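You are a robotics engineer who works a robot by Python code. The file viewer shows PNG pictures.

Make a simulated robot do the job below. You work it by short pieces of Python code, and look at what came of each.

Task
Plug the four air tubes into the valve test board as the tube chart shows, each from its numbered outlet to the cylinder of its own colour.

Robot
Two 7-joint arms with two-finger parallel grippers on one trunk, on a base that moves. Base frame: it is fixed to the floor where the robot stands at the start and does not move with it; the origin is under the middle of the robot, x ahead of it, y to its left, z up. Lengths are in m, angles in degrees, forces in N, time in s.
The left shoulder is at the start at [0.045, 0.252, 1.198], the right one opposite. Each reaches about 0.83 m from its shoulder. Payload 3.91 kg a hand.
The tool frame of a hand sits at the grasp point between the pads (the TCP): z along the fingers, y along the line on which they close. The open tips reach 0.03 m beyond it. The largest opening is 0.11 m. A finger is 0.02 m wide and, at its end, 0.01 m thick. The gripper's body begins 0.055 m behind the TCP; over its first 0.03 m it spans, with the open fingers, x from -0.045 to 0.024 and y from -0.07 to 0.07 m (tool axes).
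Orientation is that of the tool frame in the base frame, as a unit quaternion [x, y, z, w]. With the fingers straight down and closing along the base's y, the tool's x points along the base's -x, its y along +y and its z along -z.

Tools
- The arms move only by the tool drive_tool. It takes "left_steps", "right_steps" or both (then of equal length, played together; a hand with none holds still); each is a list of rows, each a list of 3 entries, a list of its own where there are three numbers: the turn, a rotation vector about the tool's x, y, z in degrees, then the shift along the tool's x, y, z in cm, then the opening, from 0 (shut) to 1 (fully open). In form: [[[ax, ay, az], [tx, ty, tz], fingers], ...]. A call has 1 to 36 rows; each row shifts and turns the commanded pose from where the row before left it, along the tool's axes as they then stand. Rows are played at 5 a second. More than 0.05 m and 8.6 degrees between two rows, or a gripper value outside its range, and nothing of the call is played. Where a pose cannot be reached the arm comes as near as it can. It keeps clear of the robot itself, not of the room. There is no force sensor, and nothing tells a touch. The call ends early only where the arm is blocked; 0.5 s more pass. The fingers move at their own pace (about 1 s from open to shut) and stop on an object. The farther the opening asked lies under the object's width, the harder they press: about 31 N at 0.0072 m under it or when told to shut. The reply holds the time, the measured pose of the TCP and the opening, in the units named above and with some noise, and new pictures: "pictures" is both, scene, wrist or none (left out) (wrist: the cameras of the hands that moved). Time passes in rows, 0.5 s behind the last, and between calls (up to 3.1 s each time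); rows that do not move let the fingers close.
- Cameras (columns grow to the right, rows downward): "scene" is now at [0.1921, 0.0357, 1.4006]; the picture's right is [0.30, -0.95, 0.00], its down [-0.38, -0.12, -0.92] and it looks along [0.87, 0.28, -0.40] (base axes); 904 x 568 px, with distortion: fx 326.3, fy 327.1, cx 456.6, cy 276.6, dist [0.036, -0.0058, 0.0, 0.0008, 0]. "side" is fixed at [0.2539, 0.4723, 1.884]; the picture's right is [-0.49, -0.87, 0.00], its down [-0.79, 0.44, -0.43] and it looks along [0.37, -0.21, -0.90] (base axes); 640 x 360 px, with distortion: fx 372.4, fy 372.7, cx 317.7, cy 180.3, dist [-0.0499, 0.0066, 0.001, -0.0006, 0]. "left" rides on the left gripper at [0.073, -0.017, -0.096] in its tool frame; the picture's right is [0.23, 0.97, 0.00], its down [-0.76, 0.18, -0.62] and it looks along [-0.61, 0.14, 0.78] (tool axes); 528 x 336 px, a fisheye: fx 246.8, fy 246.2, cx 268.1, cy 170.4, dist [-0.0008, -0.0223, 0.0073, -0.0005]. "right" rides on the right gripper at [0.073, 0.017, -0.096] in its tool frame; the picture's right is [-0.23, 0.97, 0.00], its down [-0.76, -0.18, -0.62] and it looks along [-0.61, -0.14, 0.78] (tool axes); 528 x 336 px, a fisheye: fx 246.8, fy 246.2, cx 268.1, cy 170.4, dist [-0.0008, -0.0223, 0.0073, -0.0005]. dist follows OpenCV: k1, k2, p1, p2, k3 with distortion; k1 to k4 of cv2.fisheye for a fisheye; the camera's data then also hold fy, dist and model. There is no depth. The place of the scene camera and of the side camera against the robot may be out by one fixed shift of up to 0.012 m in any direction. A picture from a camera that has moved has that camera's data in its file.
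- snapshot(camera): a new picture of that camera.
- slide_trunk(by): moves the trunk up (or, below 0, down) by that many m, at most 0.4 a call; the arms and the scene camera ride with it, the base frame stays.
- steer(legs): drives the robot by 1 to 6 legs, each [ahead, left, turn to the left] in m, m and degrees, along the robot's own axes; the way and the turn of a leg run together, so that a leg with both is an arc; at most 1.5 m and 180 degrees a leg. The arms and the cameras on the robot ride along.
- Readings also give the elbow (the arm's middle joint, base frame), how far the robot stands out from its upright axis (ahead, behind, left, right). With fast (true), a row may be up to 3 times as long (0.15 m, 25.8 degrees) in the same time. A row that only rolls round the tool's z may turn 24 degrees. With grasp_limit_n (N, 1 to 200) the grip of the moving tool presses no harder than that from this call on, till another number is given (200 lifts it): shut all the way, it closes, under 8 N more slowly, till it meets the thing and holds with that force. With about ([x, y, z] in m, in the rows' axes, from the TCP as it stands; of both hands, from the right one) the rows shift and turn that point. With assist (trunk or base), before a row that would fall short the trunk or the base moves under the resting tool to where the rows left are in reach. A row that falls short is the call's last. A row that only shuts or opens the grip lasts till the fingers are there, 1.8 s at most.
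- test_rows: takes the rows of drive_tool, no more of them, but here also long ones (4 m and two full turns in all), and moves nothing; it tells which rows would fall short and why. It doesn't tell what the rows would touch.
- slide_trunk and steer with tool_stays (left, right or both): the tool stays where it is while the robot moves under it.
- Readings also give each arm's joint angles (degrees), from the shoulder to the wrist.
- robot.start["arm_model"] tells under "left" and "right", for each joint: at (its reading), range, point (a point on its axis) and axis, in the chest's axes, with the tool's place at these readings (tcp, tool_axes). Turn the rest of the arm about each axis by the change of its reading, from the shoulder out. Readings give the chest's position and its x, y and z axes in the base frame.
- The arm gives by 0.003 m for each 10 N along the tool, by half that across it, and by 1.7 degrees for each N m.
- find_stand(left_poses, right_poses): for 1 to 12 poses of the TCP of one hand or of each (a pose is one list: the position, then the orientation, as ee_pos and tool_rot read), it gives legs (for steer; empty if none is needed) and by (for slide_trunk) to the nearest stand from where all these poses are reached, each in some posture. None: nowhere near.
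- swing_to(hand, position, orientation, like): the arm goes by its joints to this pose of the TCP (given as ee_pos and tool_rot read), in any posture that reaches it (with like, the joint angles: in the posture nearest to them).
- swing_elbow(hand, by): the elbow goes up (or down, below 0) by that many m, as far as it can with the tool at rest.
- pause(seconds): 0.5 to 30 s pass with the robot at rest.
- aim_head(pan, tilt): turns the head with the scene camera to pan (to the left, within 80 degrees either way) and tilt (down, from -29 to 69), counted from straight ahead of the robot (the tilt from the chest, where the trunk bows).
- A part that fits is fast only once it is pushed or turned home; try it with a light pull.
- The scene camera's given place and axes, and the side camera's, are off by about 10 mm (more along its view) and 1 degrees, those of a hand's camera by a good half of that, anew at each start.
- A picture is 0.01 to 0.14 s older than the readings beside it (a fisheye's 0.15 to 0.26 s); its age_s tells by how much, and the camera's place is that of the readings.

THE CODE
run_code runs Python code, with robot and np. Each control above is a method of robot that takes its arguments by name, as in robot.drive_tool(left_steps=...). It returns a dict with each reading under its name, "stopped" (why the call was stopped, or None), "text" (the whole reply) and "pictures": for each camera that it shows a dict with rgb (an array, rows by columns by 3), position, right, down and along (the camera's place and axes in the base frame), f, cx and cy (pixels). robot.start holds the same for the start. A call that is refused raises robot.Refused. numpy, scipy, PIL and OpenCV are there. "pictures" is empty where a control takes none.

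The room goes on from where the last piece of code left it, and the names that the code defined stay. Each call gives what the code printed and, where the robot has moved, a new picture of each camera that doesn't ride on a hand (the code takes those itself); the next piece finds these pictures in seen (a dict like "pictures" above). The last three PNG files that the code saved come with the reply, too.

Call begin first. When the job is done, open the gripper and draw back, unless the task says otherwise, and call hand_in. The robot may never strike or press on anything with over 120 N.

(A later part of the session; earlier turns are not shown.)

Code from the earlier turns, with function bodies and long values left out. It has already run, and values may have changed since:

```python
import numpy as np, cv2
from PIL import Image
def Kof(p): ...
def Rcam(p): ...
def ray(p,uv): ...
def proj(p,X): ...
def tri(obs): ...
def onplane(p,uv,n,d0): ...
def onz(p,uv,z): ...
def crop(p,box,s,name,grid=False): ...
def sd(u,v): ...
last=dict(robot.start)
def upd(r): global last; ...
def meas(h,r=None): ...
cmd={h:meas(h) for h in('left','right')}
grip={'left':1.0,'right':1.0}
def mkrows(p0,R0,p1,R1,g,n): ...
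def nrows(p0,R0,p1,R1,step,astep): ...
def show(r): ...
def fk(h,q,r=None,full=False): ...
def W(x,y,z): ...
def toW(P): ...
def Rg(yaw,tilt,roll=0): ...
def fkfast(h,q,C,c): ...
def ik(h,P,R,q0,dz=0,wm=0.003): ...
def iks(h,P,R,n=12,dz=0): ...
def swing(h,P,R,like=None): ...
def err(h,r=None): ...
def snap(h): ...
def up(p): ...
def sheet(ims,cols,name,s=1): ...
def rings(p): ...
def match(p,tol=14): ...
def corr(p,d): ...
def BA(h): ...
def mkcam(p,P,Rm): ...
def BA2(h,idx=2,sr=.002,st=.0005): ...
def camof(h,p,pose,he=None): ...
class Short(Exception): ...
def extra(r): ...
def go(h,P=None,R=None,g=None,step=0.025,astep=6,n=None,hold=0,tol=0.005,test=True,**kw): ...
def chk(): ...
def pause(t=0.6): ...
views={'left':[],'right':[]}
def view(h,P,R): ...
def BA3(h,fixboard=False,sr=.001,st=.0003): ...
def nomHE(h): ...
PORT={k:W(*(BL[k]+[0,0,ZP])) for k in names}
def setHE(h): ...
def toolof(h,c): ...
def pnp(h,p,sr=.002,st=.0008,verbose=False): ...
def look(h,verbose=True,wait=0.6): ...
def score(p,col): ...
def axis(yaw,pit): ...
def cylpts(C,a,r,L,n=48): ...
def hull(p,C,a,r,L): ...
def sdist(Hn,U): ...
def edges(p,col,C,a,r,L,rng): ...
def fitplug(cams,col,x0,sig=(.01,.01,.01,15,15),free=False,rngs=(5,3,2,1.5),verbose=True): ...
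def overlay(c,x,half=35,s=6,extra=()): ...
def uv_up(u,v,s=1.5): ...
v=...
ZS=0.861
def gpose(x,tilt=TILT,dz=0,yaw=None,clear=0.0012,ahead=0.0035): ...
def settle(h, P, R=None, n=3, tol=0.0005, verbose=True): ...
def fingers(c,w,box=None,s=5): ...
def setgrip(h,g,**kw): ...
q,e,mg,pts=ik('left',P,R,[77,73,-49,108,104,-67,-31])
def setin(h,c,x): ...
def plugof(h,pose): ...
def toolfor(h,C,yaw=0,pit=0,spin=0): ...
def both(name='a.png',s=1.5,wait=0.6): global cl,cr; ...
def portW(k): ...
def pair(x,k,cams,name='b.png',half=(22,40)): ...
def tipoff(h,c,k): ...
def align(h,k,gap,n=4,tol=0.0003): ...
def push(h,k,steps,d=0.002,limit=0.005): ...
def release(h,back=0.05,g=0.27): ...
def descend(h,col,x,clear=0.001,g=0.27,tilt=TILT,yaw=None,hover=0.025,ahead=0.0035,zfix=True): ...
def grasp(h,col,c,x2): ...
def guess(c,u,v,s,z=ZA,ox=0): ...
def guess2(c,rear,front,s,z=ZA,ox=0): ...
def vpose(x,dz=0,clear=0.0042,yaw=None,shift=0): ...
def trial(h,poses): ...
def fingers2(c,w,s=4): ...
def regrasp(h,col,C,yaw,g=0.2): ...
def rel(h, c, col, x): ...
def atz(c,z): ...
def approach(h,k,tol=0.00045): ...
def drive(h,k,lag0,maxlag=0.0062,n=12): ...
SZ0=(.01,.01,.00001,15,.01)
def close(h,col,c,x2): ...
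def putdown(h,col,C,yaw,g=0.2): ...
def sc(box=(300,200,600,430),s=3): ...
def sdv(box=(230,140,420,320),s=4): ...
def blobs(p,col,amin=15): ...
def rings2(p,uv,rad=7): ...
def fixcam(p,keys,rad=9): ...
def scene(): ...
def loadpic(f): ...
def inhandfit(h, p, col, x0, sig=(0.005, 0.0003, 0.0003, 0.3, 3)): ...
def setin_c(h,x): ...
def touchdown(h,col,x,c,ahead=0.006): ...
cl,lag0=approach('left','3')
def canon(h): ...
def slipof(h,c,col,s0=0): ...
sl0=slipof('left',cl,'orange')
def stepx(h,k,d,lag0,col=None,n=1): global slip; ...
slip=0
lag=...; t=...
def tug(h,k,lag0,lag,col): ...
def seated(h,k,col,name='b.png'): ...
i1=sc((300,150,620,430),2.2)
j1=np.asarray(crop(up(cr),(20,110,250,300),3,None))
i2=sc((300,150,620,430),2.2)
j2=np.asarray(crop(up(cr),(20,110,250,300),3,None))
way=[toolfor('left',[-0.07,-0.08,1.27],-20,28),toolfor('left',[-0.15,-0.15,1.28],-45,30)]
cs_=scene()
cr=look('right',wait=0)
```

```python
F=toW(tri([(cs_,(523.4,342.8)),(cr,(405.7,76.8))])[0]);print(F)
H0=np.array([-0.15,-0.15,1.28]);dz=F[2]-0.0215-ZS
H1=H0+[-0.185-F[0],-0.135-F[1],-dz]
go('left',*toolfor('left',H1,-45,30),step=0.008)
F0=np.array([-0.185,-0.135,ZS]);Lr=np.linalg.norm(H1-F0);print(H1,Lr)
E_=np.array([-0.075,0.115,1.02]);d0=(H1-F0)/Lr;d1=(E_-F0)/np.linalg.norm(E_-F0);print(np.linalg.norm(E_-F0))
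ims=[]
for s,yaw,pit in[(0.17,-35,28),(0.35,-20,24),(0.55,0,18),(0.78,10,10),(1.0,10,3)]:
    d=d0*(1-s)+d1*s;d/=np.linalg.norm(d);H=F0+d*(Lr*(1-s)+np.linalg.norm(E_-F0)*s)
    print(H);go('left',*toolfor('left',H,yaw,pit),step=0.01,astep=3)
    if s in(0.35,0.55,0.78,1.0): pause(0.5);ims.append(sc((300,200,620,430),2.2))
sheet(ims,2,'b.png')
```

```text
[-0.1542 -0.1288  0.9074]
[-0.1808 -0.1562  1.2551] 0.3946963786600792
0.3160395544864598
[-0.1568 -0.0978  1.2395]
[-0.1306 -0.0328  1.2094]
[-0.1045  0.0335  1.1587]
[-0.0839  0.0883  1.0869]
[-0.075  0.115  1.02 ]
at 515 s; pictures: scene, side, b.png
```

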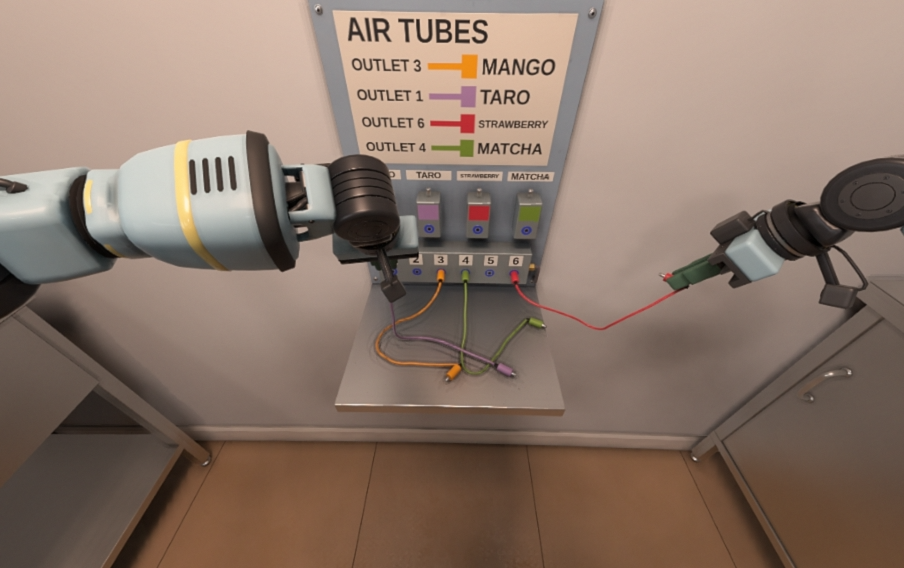

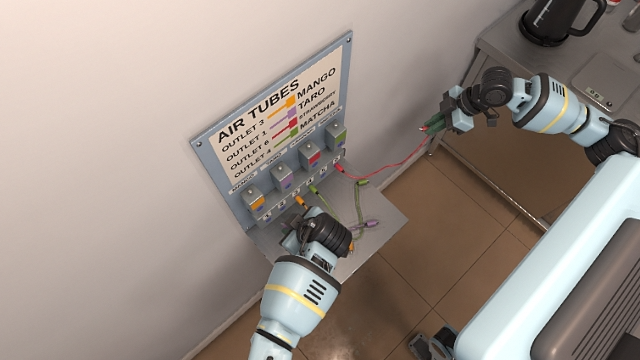

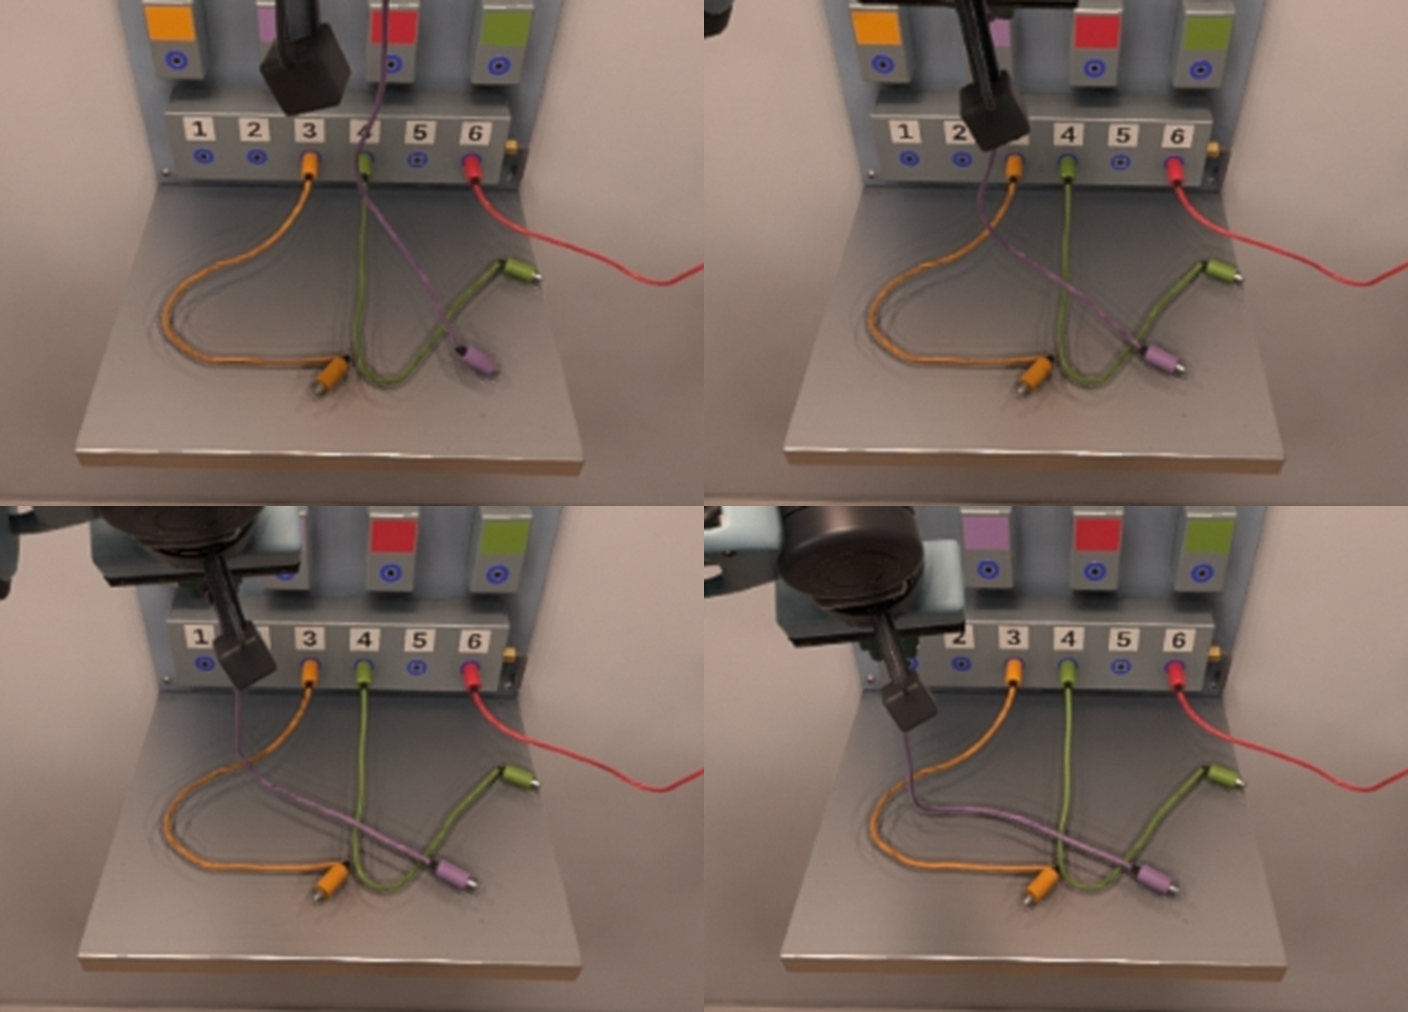

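```python
def insert(h,k,col):
    global sl0,slip,lag0,lag,t
    c,lag0=approach(h,k)
    sl0=slipof(h,c,col);slip=0;print('slip base',round(sl0*1000,2))
    xi,_=inhandfit(h,c,col,canon(h));print('in-hand fit',(xi[:3]*1000).round(2),xi[3:].round(1),'model',(canon(h)[:3]*1000).round(2))
    im0=overlay(c,plugof(h,c['tool']),35,8,extra=[PORT[k]])
    for i in range(4):
        t,lag=stepx(h,k,0.0021,lag0,col)
        if t[0]>0.0013 or lag[0]>0.003: break
    ok=t[0]>0.0013
    if ok: t,lag=stepx(h,k,0.0128-t[0]-lag[0],lag0,col,n=2);ok=t[0]>0.0068
    sheet([im0,overlay(stepx.c,plugof(h,stepx.c['tool']),35,8,extra=[PORT[k]])],2,'c.png')
    return ok
go('left',*toolfor('left',portW('1')+[-0.04,0,0.02],0),step=0.01)
go('left',*toolfor('left',portW('1')+[-0.034,0,0],0),step=0.01)
ok=insert('left','1','purple');print(ok)
```

```text
appr tip [-15.16  -0.57  -0.75] ang [-0.34 -0.14] rings 3
 appr tip [-9.45 -0.32 -0.4 ] ang [-0.26 -0.19] rings 3
 appr tip [-4.87  0.01  0.89] ang [-0.34 -0.08] rings 3
 appr tip [-1.97  0.09 -0.17] ang [-0.3  -0.12] rings 3
slip base -0.34
in-hand fit [ 15.1    1.29 -22.65] [-0.4  1.1] model [ 15.48   1.42 -22.71]
 step 2.1 tip [-0.9   0.09 -0.09] lag [ 1.23  0.02 -0.1 ] ang [-0.25 -0.17] 3 slip 0.19 w 0.0126
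 step 2.1 tip [ 0.91  0.38 -0.42] lag [ 1.21 -0.3   0.12] ang [-0.33 -0.46] 3 slip -0.11 w 0.0126
 step 2.1 tip [ 2.13  0.45 -0.35] lag [ 2.31 -0.29  0.05] ang [-0.11 -0.44] 2 slip 0.11 w 0.0126
 step 8.4 tip [ 7.28  0.46 -0.31] lag [ 4.26 -0.27 -0.11] ang [-0.01 -0.78] 2 slip -1.16 w 0.0126
True
at 526 s; pictures: scene, side, c.png
```

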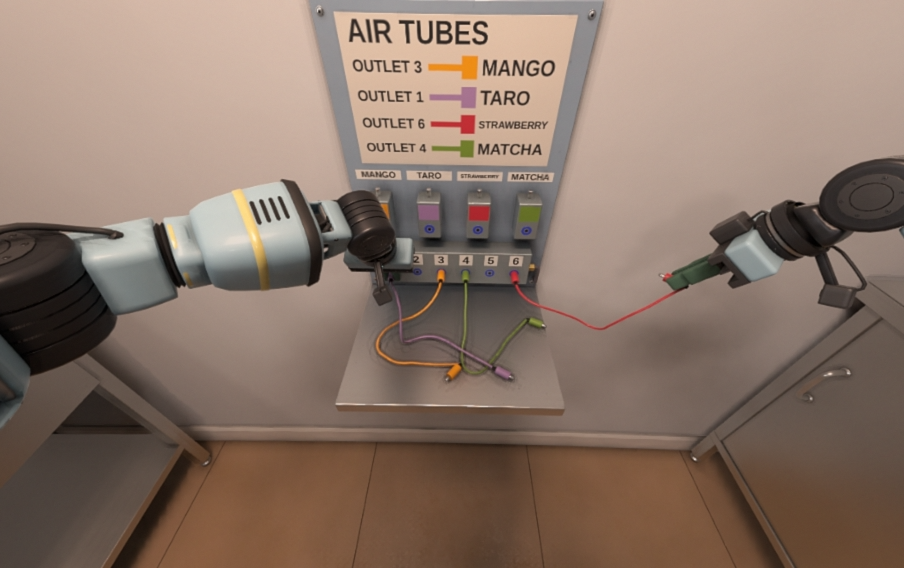

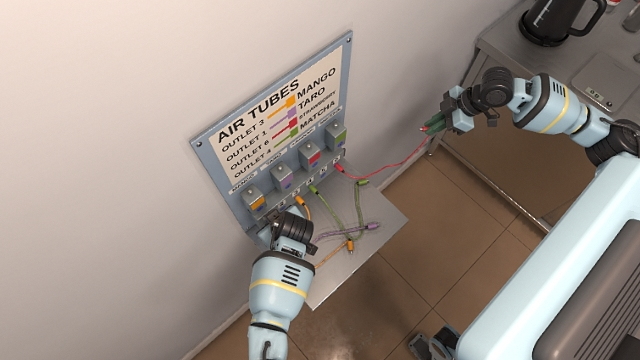

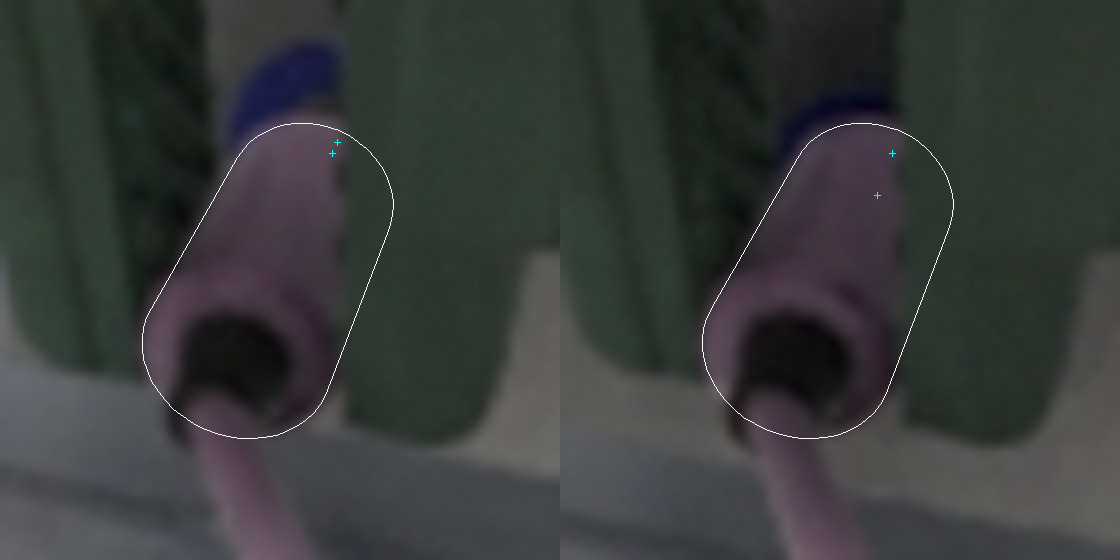

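```python
if tug('left','1',lag0,lag,'purple'):
    release('left',g=0.25);seated('left','1','purple')
    go('left',W(-0.12,0.08,1.03),Rg(-30,25))
    go('left',W(-0.16,-0.03,1.0),Rg(-100,15),g=0.45);cl=look('left');sheet([up(cl)],1,'a.png',2.5)
```

```text
step 1.5 tip [ 7.96  0.54 -0.07] lag [ 6.26 -0.34 -0.36] ang [ 0.   -0.81] 2 slip -0.02 w 0.0126
 step -6.3 tip [ 9.27  0.35 -0.51] lag [-1.   -0.17  0.28] ang [-0.06 -0.26] 1 slip 0.29 w 0.0126
 step -2.5 tip [ 8.58  0.33 -0.51] lag [-3.5  -0.21  0.44] ang [-0.22  0.15] 1 slip -0.40 w 0.0126
 step 2.8 tip [ 9.18  0.29 -0.64] lag [-0.87 -0.14  0.44] ang [-0.12 -0.19] 1 slip 0.03 w 0.0126
HOLDS 7.96 8.58
left width 0.0276 
look left ['red', '2'] rms 0.0 tool-cmd [-3.  -1.4  0.9] [ 0.06  0.23 -0.08] meas-cmd [-3.  -1.5  0.4]
purple C [-0.0134  0.1251  0.9364] yaw 0.0 pit -0.1  n [37] rms 0.32
look left ['red', '5'] rms 0.02 tool-cmd [-2.9  1.3 -0. ] [ 0.06  0.01 -0.06] meas-cmd [-3.1 -0.4 -1. ]
at 538 s; pictures: scene, side, b.png, a.png
```

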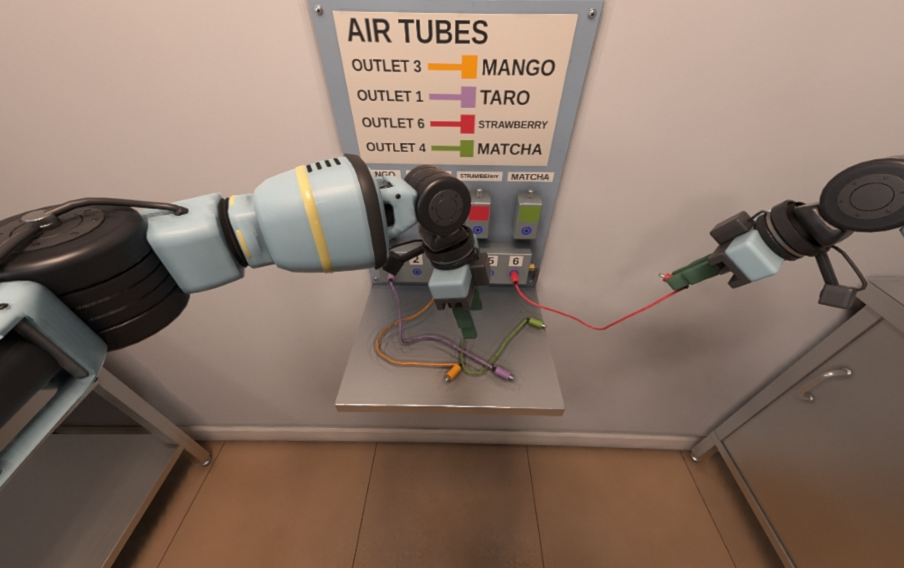

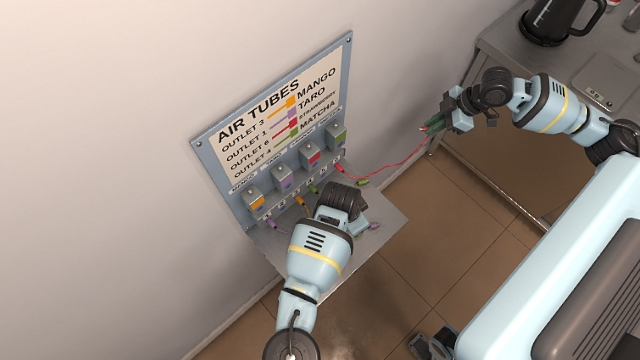

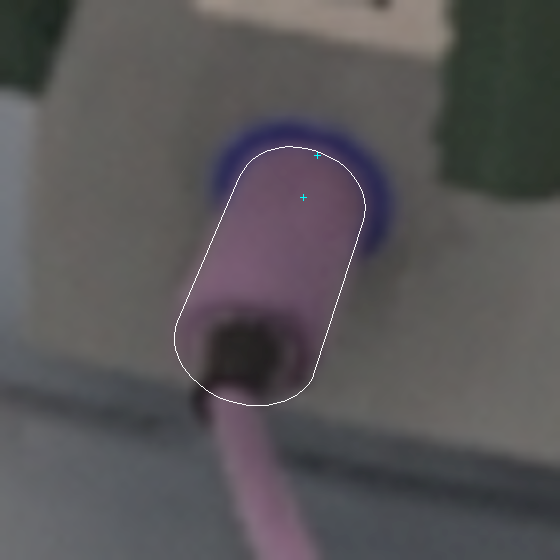

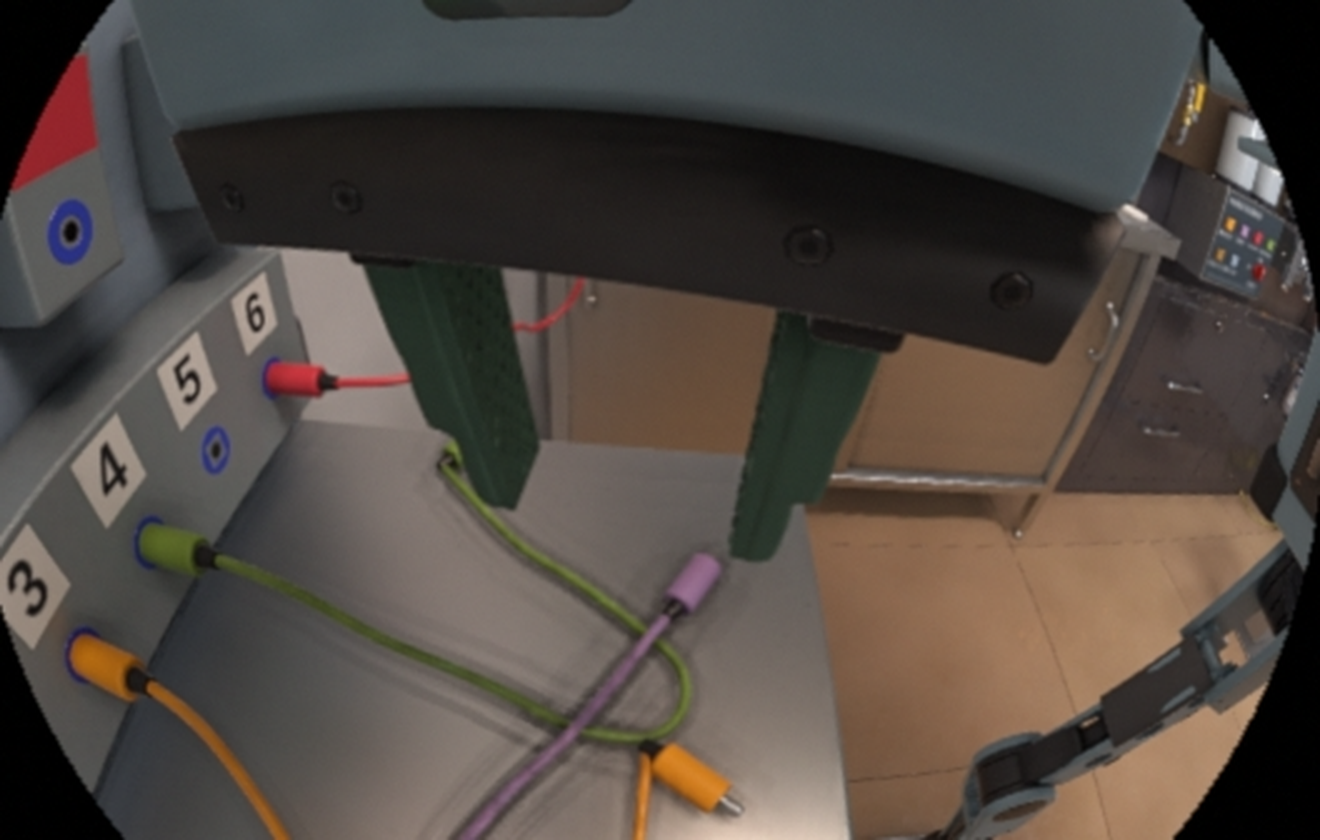

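```python
PP=fitplug([cl],'purple',guess2(cl,(682,600),(708,566),2.5),sig=SZ0,rngs=(4,3,2,1.5))
O1=fitplug([cl],'orange',guess2(cl,(665,757),(720,795),2.5),sig=SZ0,rngs=(4,3,2,1.5))
print(trial('left',[gpose(PP,dz=0.07,ahead=0.005),gpose(PP,ahead=0.005)]))
go('left',*gpose(PP,dz=0.07,ahead=0.005),g=0.24)
go('left',*gpose(PP,dz=0.03,ahead=0.005),step=0.012)
c=look('left');PP=fitplug([c],'purple',PP,sig=SZ0,rngs=(4,3,2,1.5))
c,x2=touchdown('left','purple',PP,c,ahead=0.0045)
Image.fromarray(fingers2(c,last['left_width'],5)).save('b.png')
```

```text
purple C [-0.191  -0.0929  0.868 ] yaw -120.6 pit -0.0  n [59] rms 0.31
orange C [-0.19   -0.0058  0.868 ] yaw 143.1 pit 0.0  n [75] rms 0.21
every row is in reach
look left [] rms None tool-cmd [-3.8  1.6  1.4] [0.04 0.42 0.03] meas-cmd [-4.1  0.4  2. ]
purple C [-0.1907 -0.093   0.868 ] yaw -120.3 pit 0.0  n [83] rms 0.31
 off [0.8 1.2 0. ] dyaw 0.4 z 0.8942
look left [] rms None tool-cmd [-1.8  1.6  0.7] [-0.1   0.52 -0.33] meas-cmd [-3.8  2.   1.6]
purple C [-0.1886 -0.0935  0.8683] yaw -120.0 pit 0.0  n [89] rms 0.37
inhand left [-2.39  1.52 27.69] [-0.863  0.01   0.505]
at 545 s; pictures: scene, side, b.png
```

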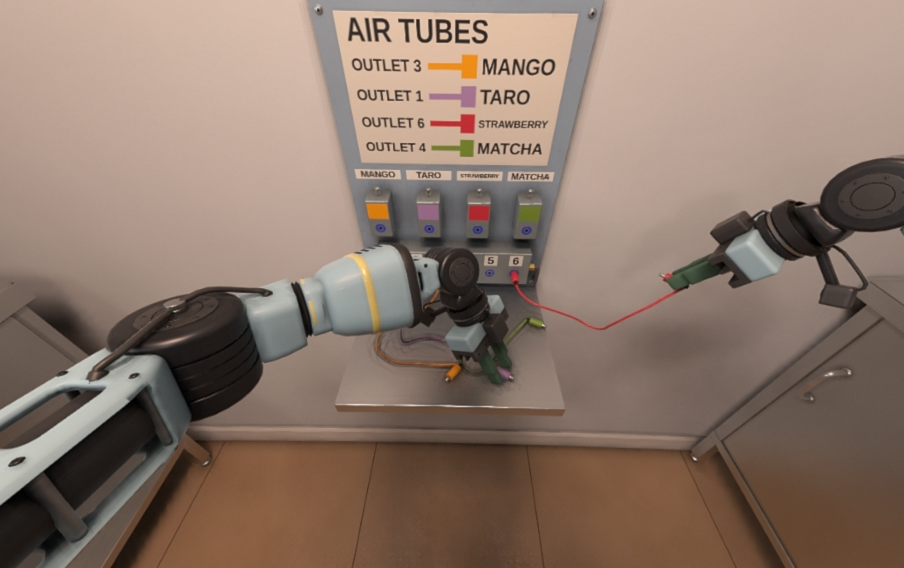

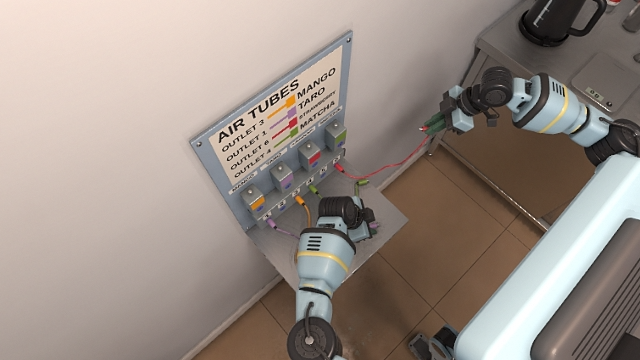

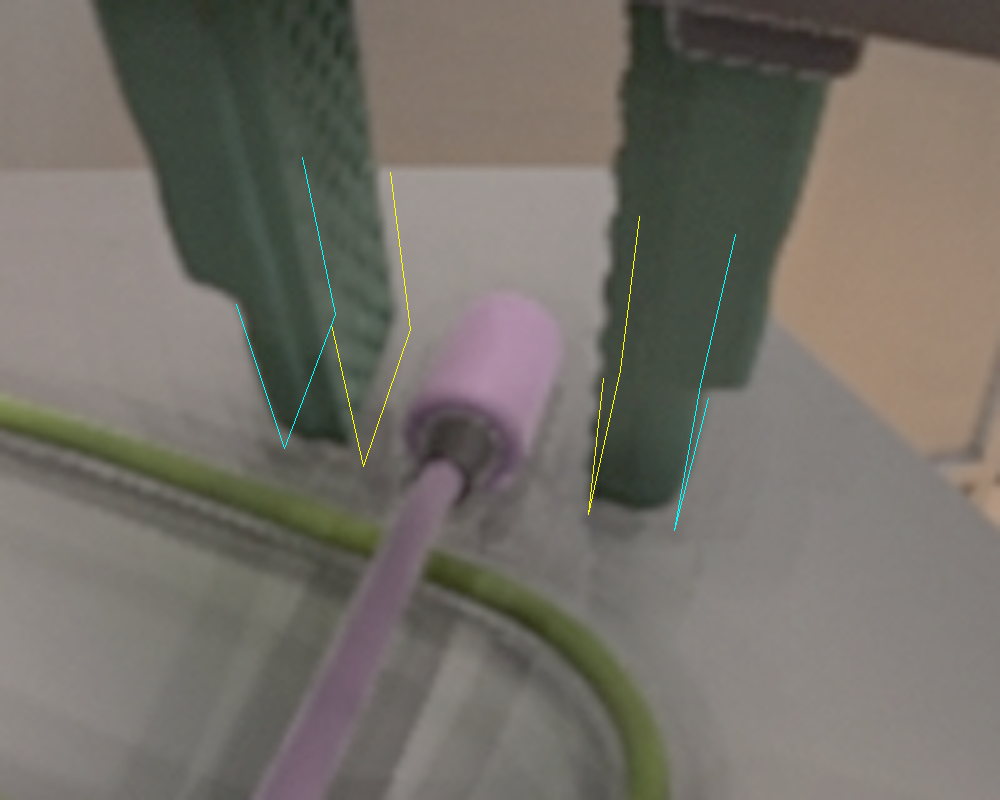

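```python
c1,x3=close('left','purple',c,x2)
go('left',cmd['left'][0]+[0,0,0.03],step=0.01)
go('left',*toolfor('left',[-0.18,-0.06,0.96],-100),step=0.012,astep=5)
go('left',*toolfor('left',[-0.14,-0.01,1.04],-55),step=0.012,astep=5)
pause(0.5);i1=sc((300,170,620,430),2.5)
go('left',*toolfor('left',[-0.07,0.04,1.05],-10),step=0.012,astep=5)
go('left',*toolfor('left',portW('purple')+[-0.036,0,0],0),step=0.01)
cl=look('left');i2=sc((300,170,620,430),2.5);sheet([i1,i2],2,'b.png');sheet([up(cl)],1,'a.png',2)
```

```text
left width 0.0125 
purple C [-0.1883 -0.0936  0.8683] yaw -120.3 pit 0.4  n [54] rms 0.47
inhand left [-2.42  1.28 27.72] [-0.866  0.005  0.5  ]
look left ['orange', 'red', 'green'] rms 0.02 tool-cmd [-2.7 -0.   0.1] [ 0.12  0.27 -0.3 ] meas-cmd [-2.9  1.6  0.3]
at 556 s; pictures: scene, side, b.png, a.png
```

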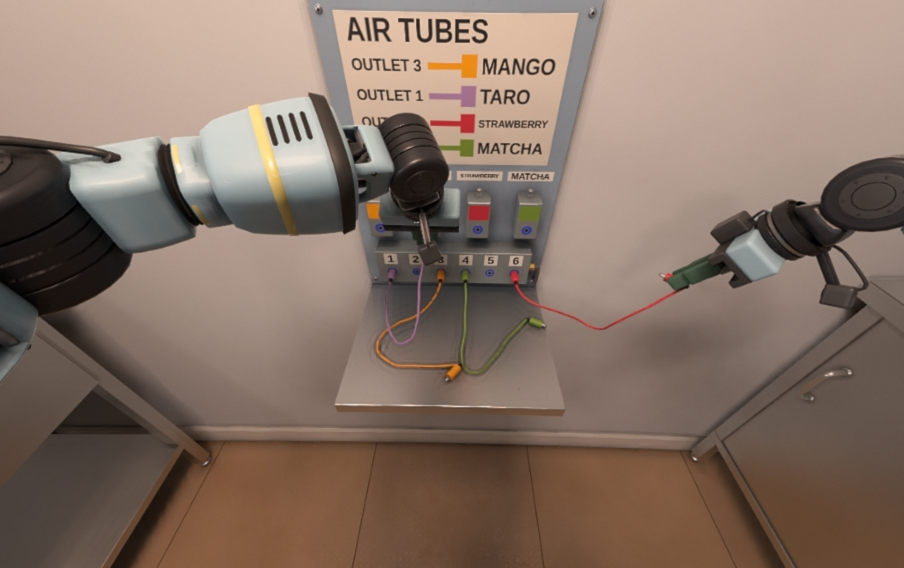

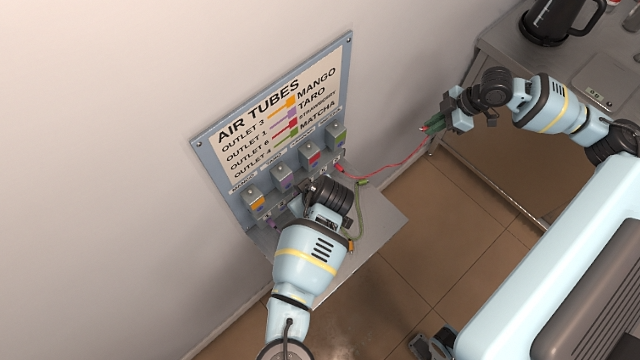

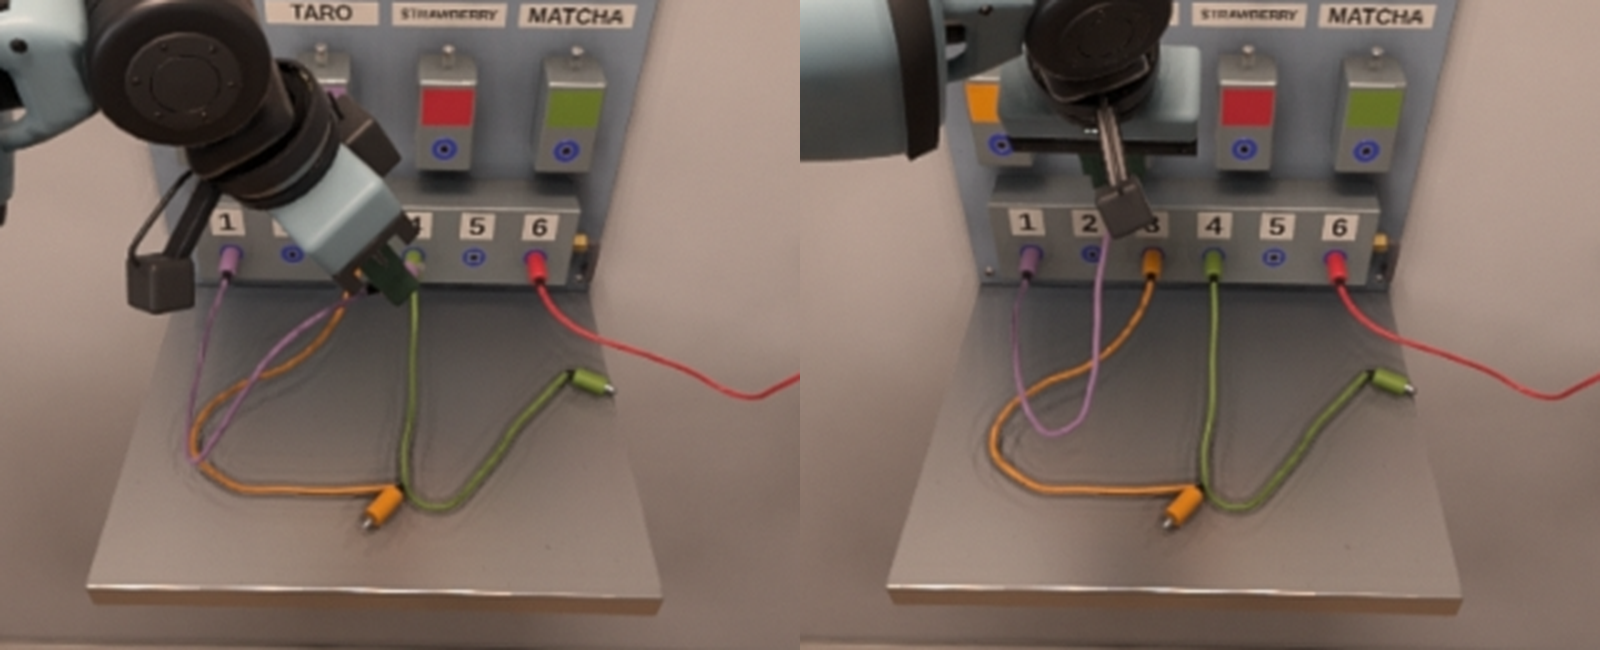

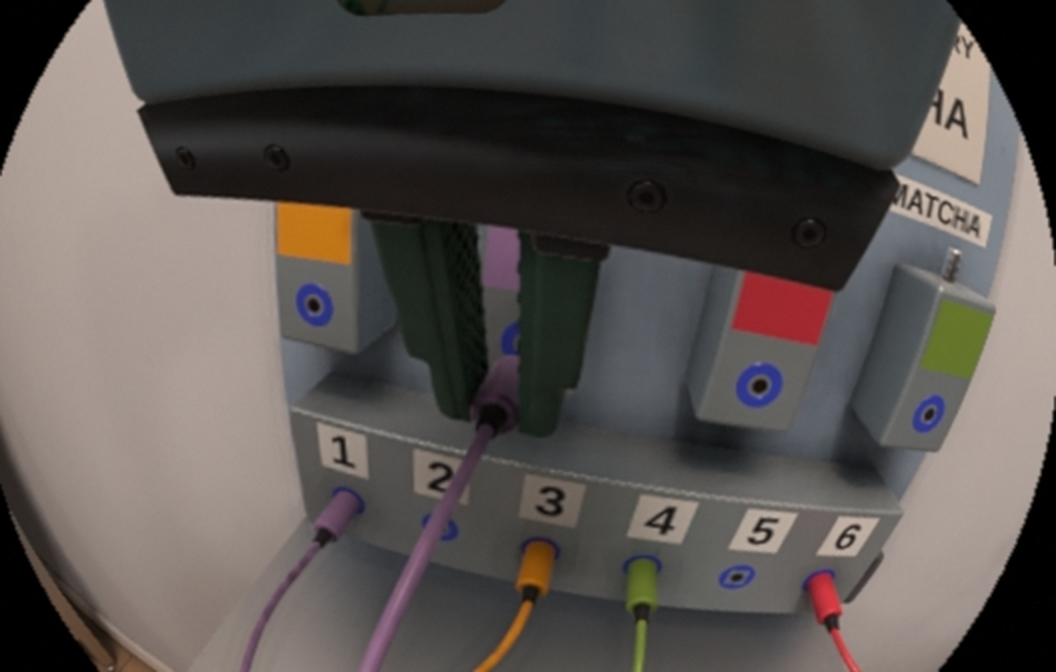

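```python
ok=insert('left','purple','purple');print(ok)
```

```text
appr tip [-17.42  -0.15  -0.02] ang [-0.3  -0.27] rings 3
 appr tip [-12.37  -0.23   0.  ] ang [-0.29 -0.29] rings 3
 appr tip [-7.25 -0.38 -0.17] ang [-0.34 -0.2 ] rings 3
 appr tip [-2.64 -0.07 -0.22] ang [-0.31 -0.22] rings 3
slip base -0.55
in-hand fit [ 15.6    1.46 -22.81] [-0.1  1. ] model [ 15.96   1.28 -22.79]
 step 2.1 tip [-0.59  0.15 -0.04] lag [-0.34 -0.21 -0.22] ang [-0.28 -0.32] 3 slip -0.39 w 0.0125
 step 2.1 tip [ 0.6   0.15 -0.04] lag [ 0.72 -0.22 -0.22] ang [-0.3  -0.35] 3 slip -0.24 w 0.0125
 step 2.1 tip [ 1.7   0.12 -0.04] lag [ 1.69 -0.17 -0.28] ang [-0.25 -0.49] 3 slip -0.27 w 0.0125
 step 9.4 tip [ 8.44  0.04 -0.13] lag [ 4.42 -0.06 -0.3 ] ang [-0.19 -0.78] 3 slip -0.21 w 0.0125
True
at 563 s; pictures: scene, side, c.png
```

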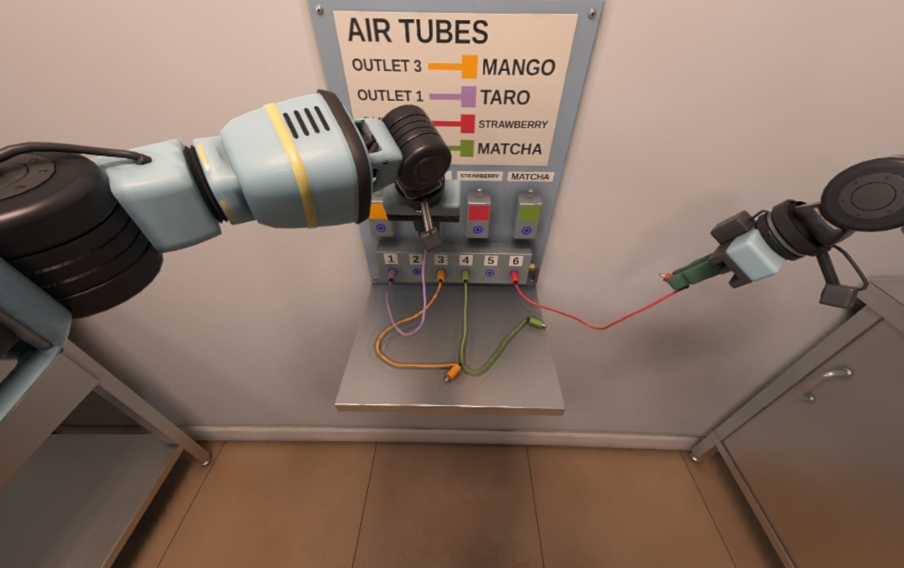

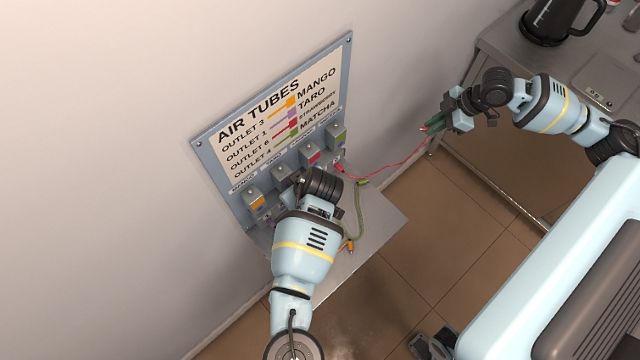

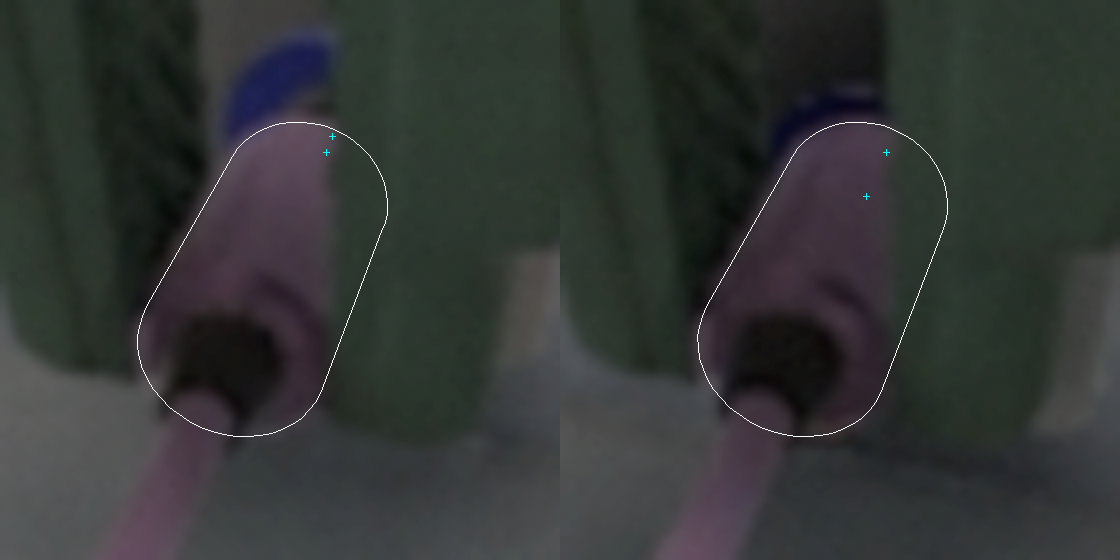

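```python
if tug('left','purple',lag0,lag,'purple'):
    release('left',g=0.27,back=0.06);seated('left','purple','purple')
    go('left',W(-0.22,0.03,1.10),Rg(-10,15),g=0.3)
    cl=look('left');cr=look('right',wait=0);sheet([up(cl),up(cr)],2,'a.png',1.8)
```

```text
step 1.4 tip [ 8.01  0.07 -0.13] lag [ 5.77 -0.1  -0.38] ang [-0.21 -1.02] 3 slip -0.67 w 0.0125
 step -5.8 tip [ 8.42  0.05 -0.1 ] lag [-0.01 -0.1  -0.16] ang [-0.27 -0.33] 4 slip -0.26 w 0.0125
 step -2.5 tip [ 8.14  0.08 -0.06] lag [-2.51 -0.14 -0.07] ang [-0.3   0.01] 3 slip -0.55 w 0.0125
 step 2.8 tip [ 8.13  0.09 -0.11] lag [ 0.32 -0.15 -0.14] ang [-0.28 -0.3 ] 3 slip -0.52 w 0.0125
HOLDS 8.01 8.14
left width 0.0296 
look left ['orange', 'red', 'green', '2'] rms 0.11 tool-cmd [-3.  -0.4 -0.4] [ 0.06  0.26 -0.32] meas-cmd [-2.7 -0.6 -0.2]
purple C [-0.0145  0.0451  1.0414] yaw 0.0 pit -0.1  n [32] rms 0.51
look left ['2'] rms 0.01 tool-cmd [-1.7  1.2  1.3] [ 0.03  0.4  -0.03] meas-cmd [-2.2  1.5  1.9]
look right [] rms None tool-cmd [-0.2 -0.4  1.1] [ 0.17 -0.12 -0.2 ] meas-cmd [-0.4  0.9  1.1]
at 572 s; pictures: scene, side, b.png, a.png
```

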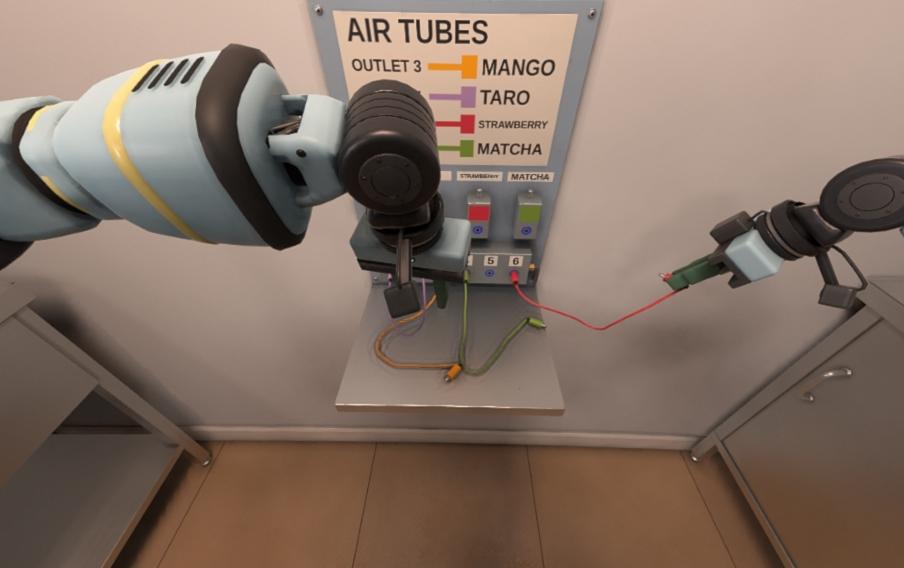

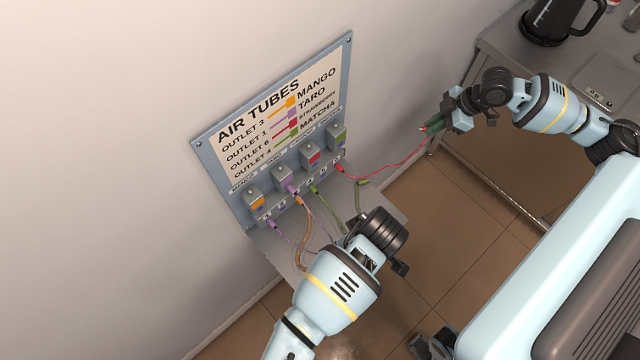

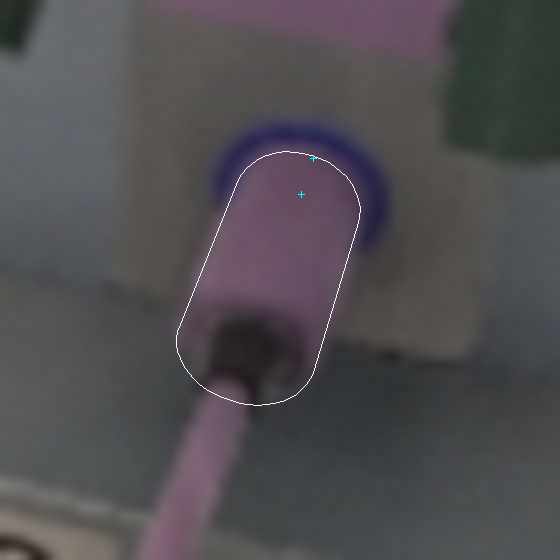

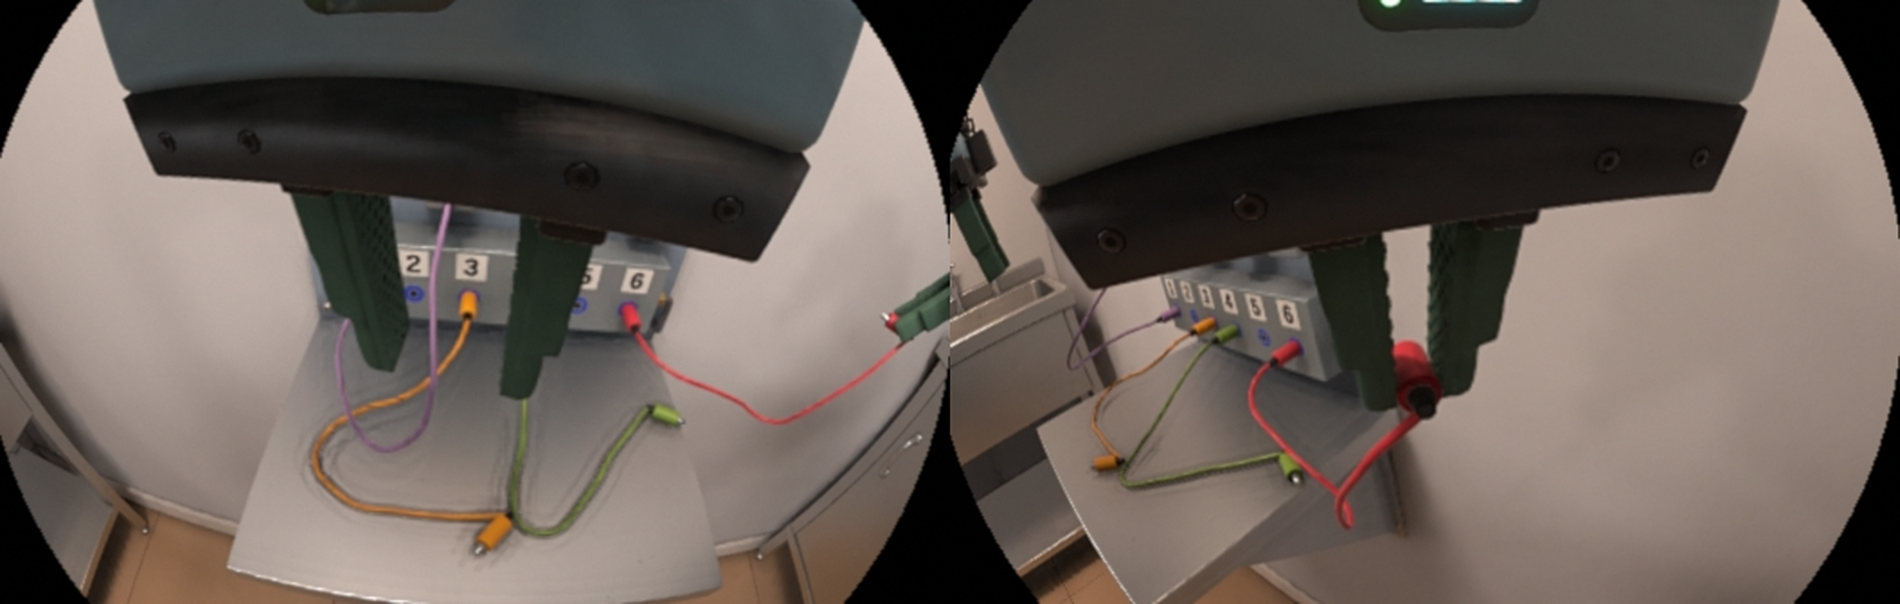

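```python
O1=fitplug([cl],'orange',O1,sig=SZ0,rngs=(4,3,2,1.5));O1[3]-=360
G2=fitplug([cl,cr],'green',guess2(cl,(655,413),(678,418),1.8),sig=SZ0,rngs=(4,3,2,1.5))
for tl in(15,20):
    print(tl,trial('left',[(W(-0.25,-0.01,1.08),Rg(-110,10)),(W(-0.21,-0.01,1.06),Rg(-200,10)),gpose(O1,tl,dz=0.08,ahead=0.004),gpose(O1,tl,ahead=0.004)]))
# block top and rod from the calibration views
v=[pnp('left',views['left'][i][0]) for i in (3,4)]
sheet([np.asarray(crop(up(v[0]),(130,130,420,280),4,None)),np.asarray(crop(up(v[1]),(300,80,528,280),4,None))],1,'b.png')
for nm,(a,b) in {'x':(0,0)}.items(): pass
im=up(v[0]).copy()
def mark(c,pts):
    im=cv2.resize(c['rgb'],None,fx=3,fy=3,interpolation=cv2.INTER_CUBIC)
    for X in pts: u=(proj(c,W(*X))+0.5)*3-0.5;cv2.drawMarker(im,(int(u[0]),int(u[1])),(0,255,255),cv2.MARKER_CROSS,9,1)
    return np.ascontiguousarray(im[::-1,::-1])
pts=[(0,y+s*0.018,1.0963) for y in(0.045,-0.045,-0.135) for s in(-1,1)]+[(0.02,y,1.115) for y in(0.045,-0.045,-0.135)]+[(0.04,y+0.018,1.0963) for y in(-0.135,)]
sheet([mark(v[0],pts)[350:850,350:1300],mark(v[1],pts)[200:800,700:1584]],1,'b.png')
```

```text
orange C [-0.1877 -0.0064  0.868 ] yaw 144.5 pit 0.0  n [49] rms 0.45
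green C [-0.0718 -0.1708  0.868 ] yaw -117.8 pit 0.0  n [43, 26] rms 0.40
Traceback (most recent call last):
  File "code85", line 5, in <module>
    print(tl,trial('left',[(W(-0.25,-0.01,1.08),Rg(-110,10)),(W(-0.21,-0.01,1.06),Rg(-200,10)),gpose(O1,tl,dz=0.08,ahead=0.004),gpose(O1,tl,ahead=0.004)]))
             ~~~~~^^^^^^^^^^^^^^^^^^^^^^^^^^^^^^^^^^^^^^^^^^^^^^^^^^^^^^^^^^^^^^^^^^^^^^^^^^^^^^^^^^^^^^^^^^^^^^^^^^^^^^^^^^^^^^^^^^^^^^^^^^^^^^^^^^^^^^^^
  File "code46", line 7, in trial
    return robot.test_rows(**{h+'_steps':rows})['text']
           ~~~~~~~~~~~~~~~^^^^^^^^^^^^^^^^^^^^^
Refused: the rows must be a list of 1 to 36 entries
at 572 s; pictures: none, as the robot has not moved
```

```python
def trial(h,poses,step=.05,astep=12):
    p0,Rr=cmd[h];rows=[]
    for P,R in poses:
        rows+=mkrows(p0,Rr,P,R,grip[h],nrows(p0,Rr,P,R,step,astep));p0,Rr=P,R
    return robot.test_rows(**{h+'_steps':rows})['text']
for tl in(15,20):
    print(tl,trial('left',[(W(-0.25,-0.01,1.08),Rg(-110,10)),(W(-0.21,-0.01,1.06),Rg(-200,10)),gpose(O1,tl,dz=0.08,ahead=0.004),gpose(O1,tl,ahead=0.004)]))
v=[pnp('left',views['left'][i][0]) for i in (3,4)]
def mark(c,pts):
    im=cv2.resize(c['rgb'],None,fx=3,fy=3,interpolation=cv2.INTER_CUBIC)
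    for X in pts: u=(proj(c,W(*X))+0.5)*3-0.5;cv2.drawMarker(im,(int(u[0]),int(u[1])),(0,255,255),cv2.MARKER_CROSS,9,1)
    return np.ascontiguousarray(im[::-1,::-1])
pts=[(0,y+s*0.018,1.0963) for y in(0.045,-0.045,-0.135) for s in(-1,1)]+[(0.02,y,1.115) for y in(0.045,-0.045,-0.135)]+[(0.04,y+0.018,1.0963) for y in(-0.135,)]
sheet([mark(v[0],pts)[350:850,350:1300],mark(v[1],pts)[200:800,700:1584]],1,'b.png')
```

```text
15 every row is in reach
20 every row is in reach
at 572 s; pictures: scene, side, b.png
```

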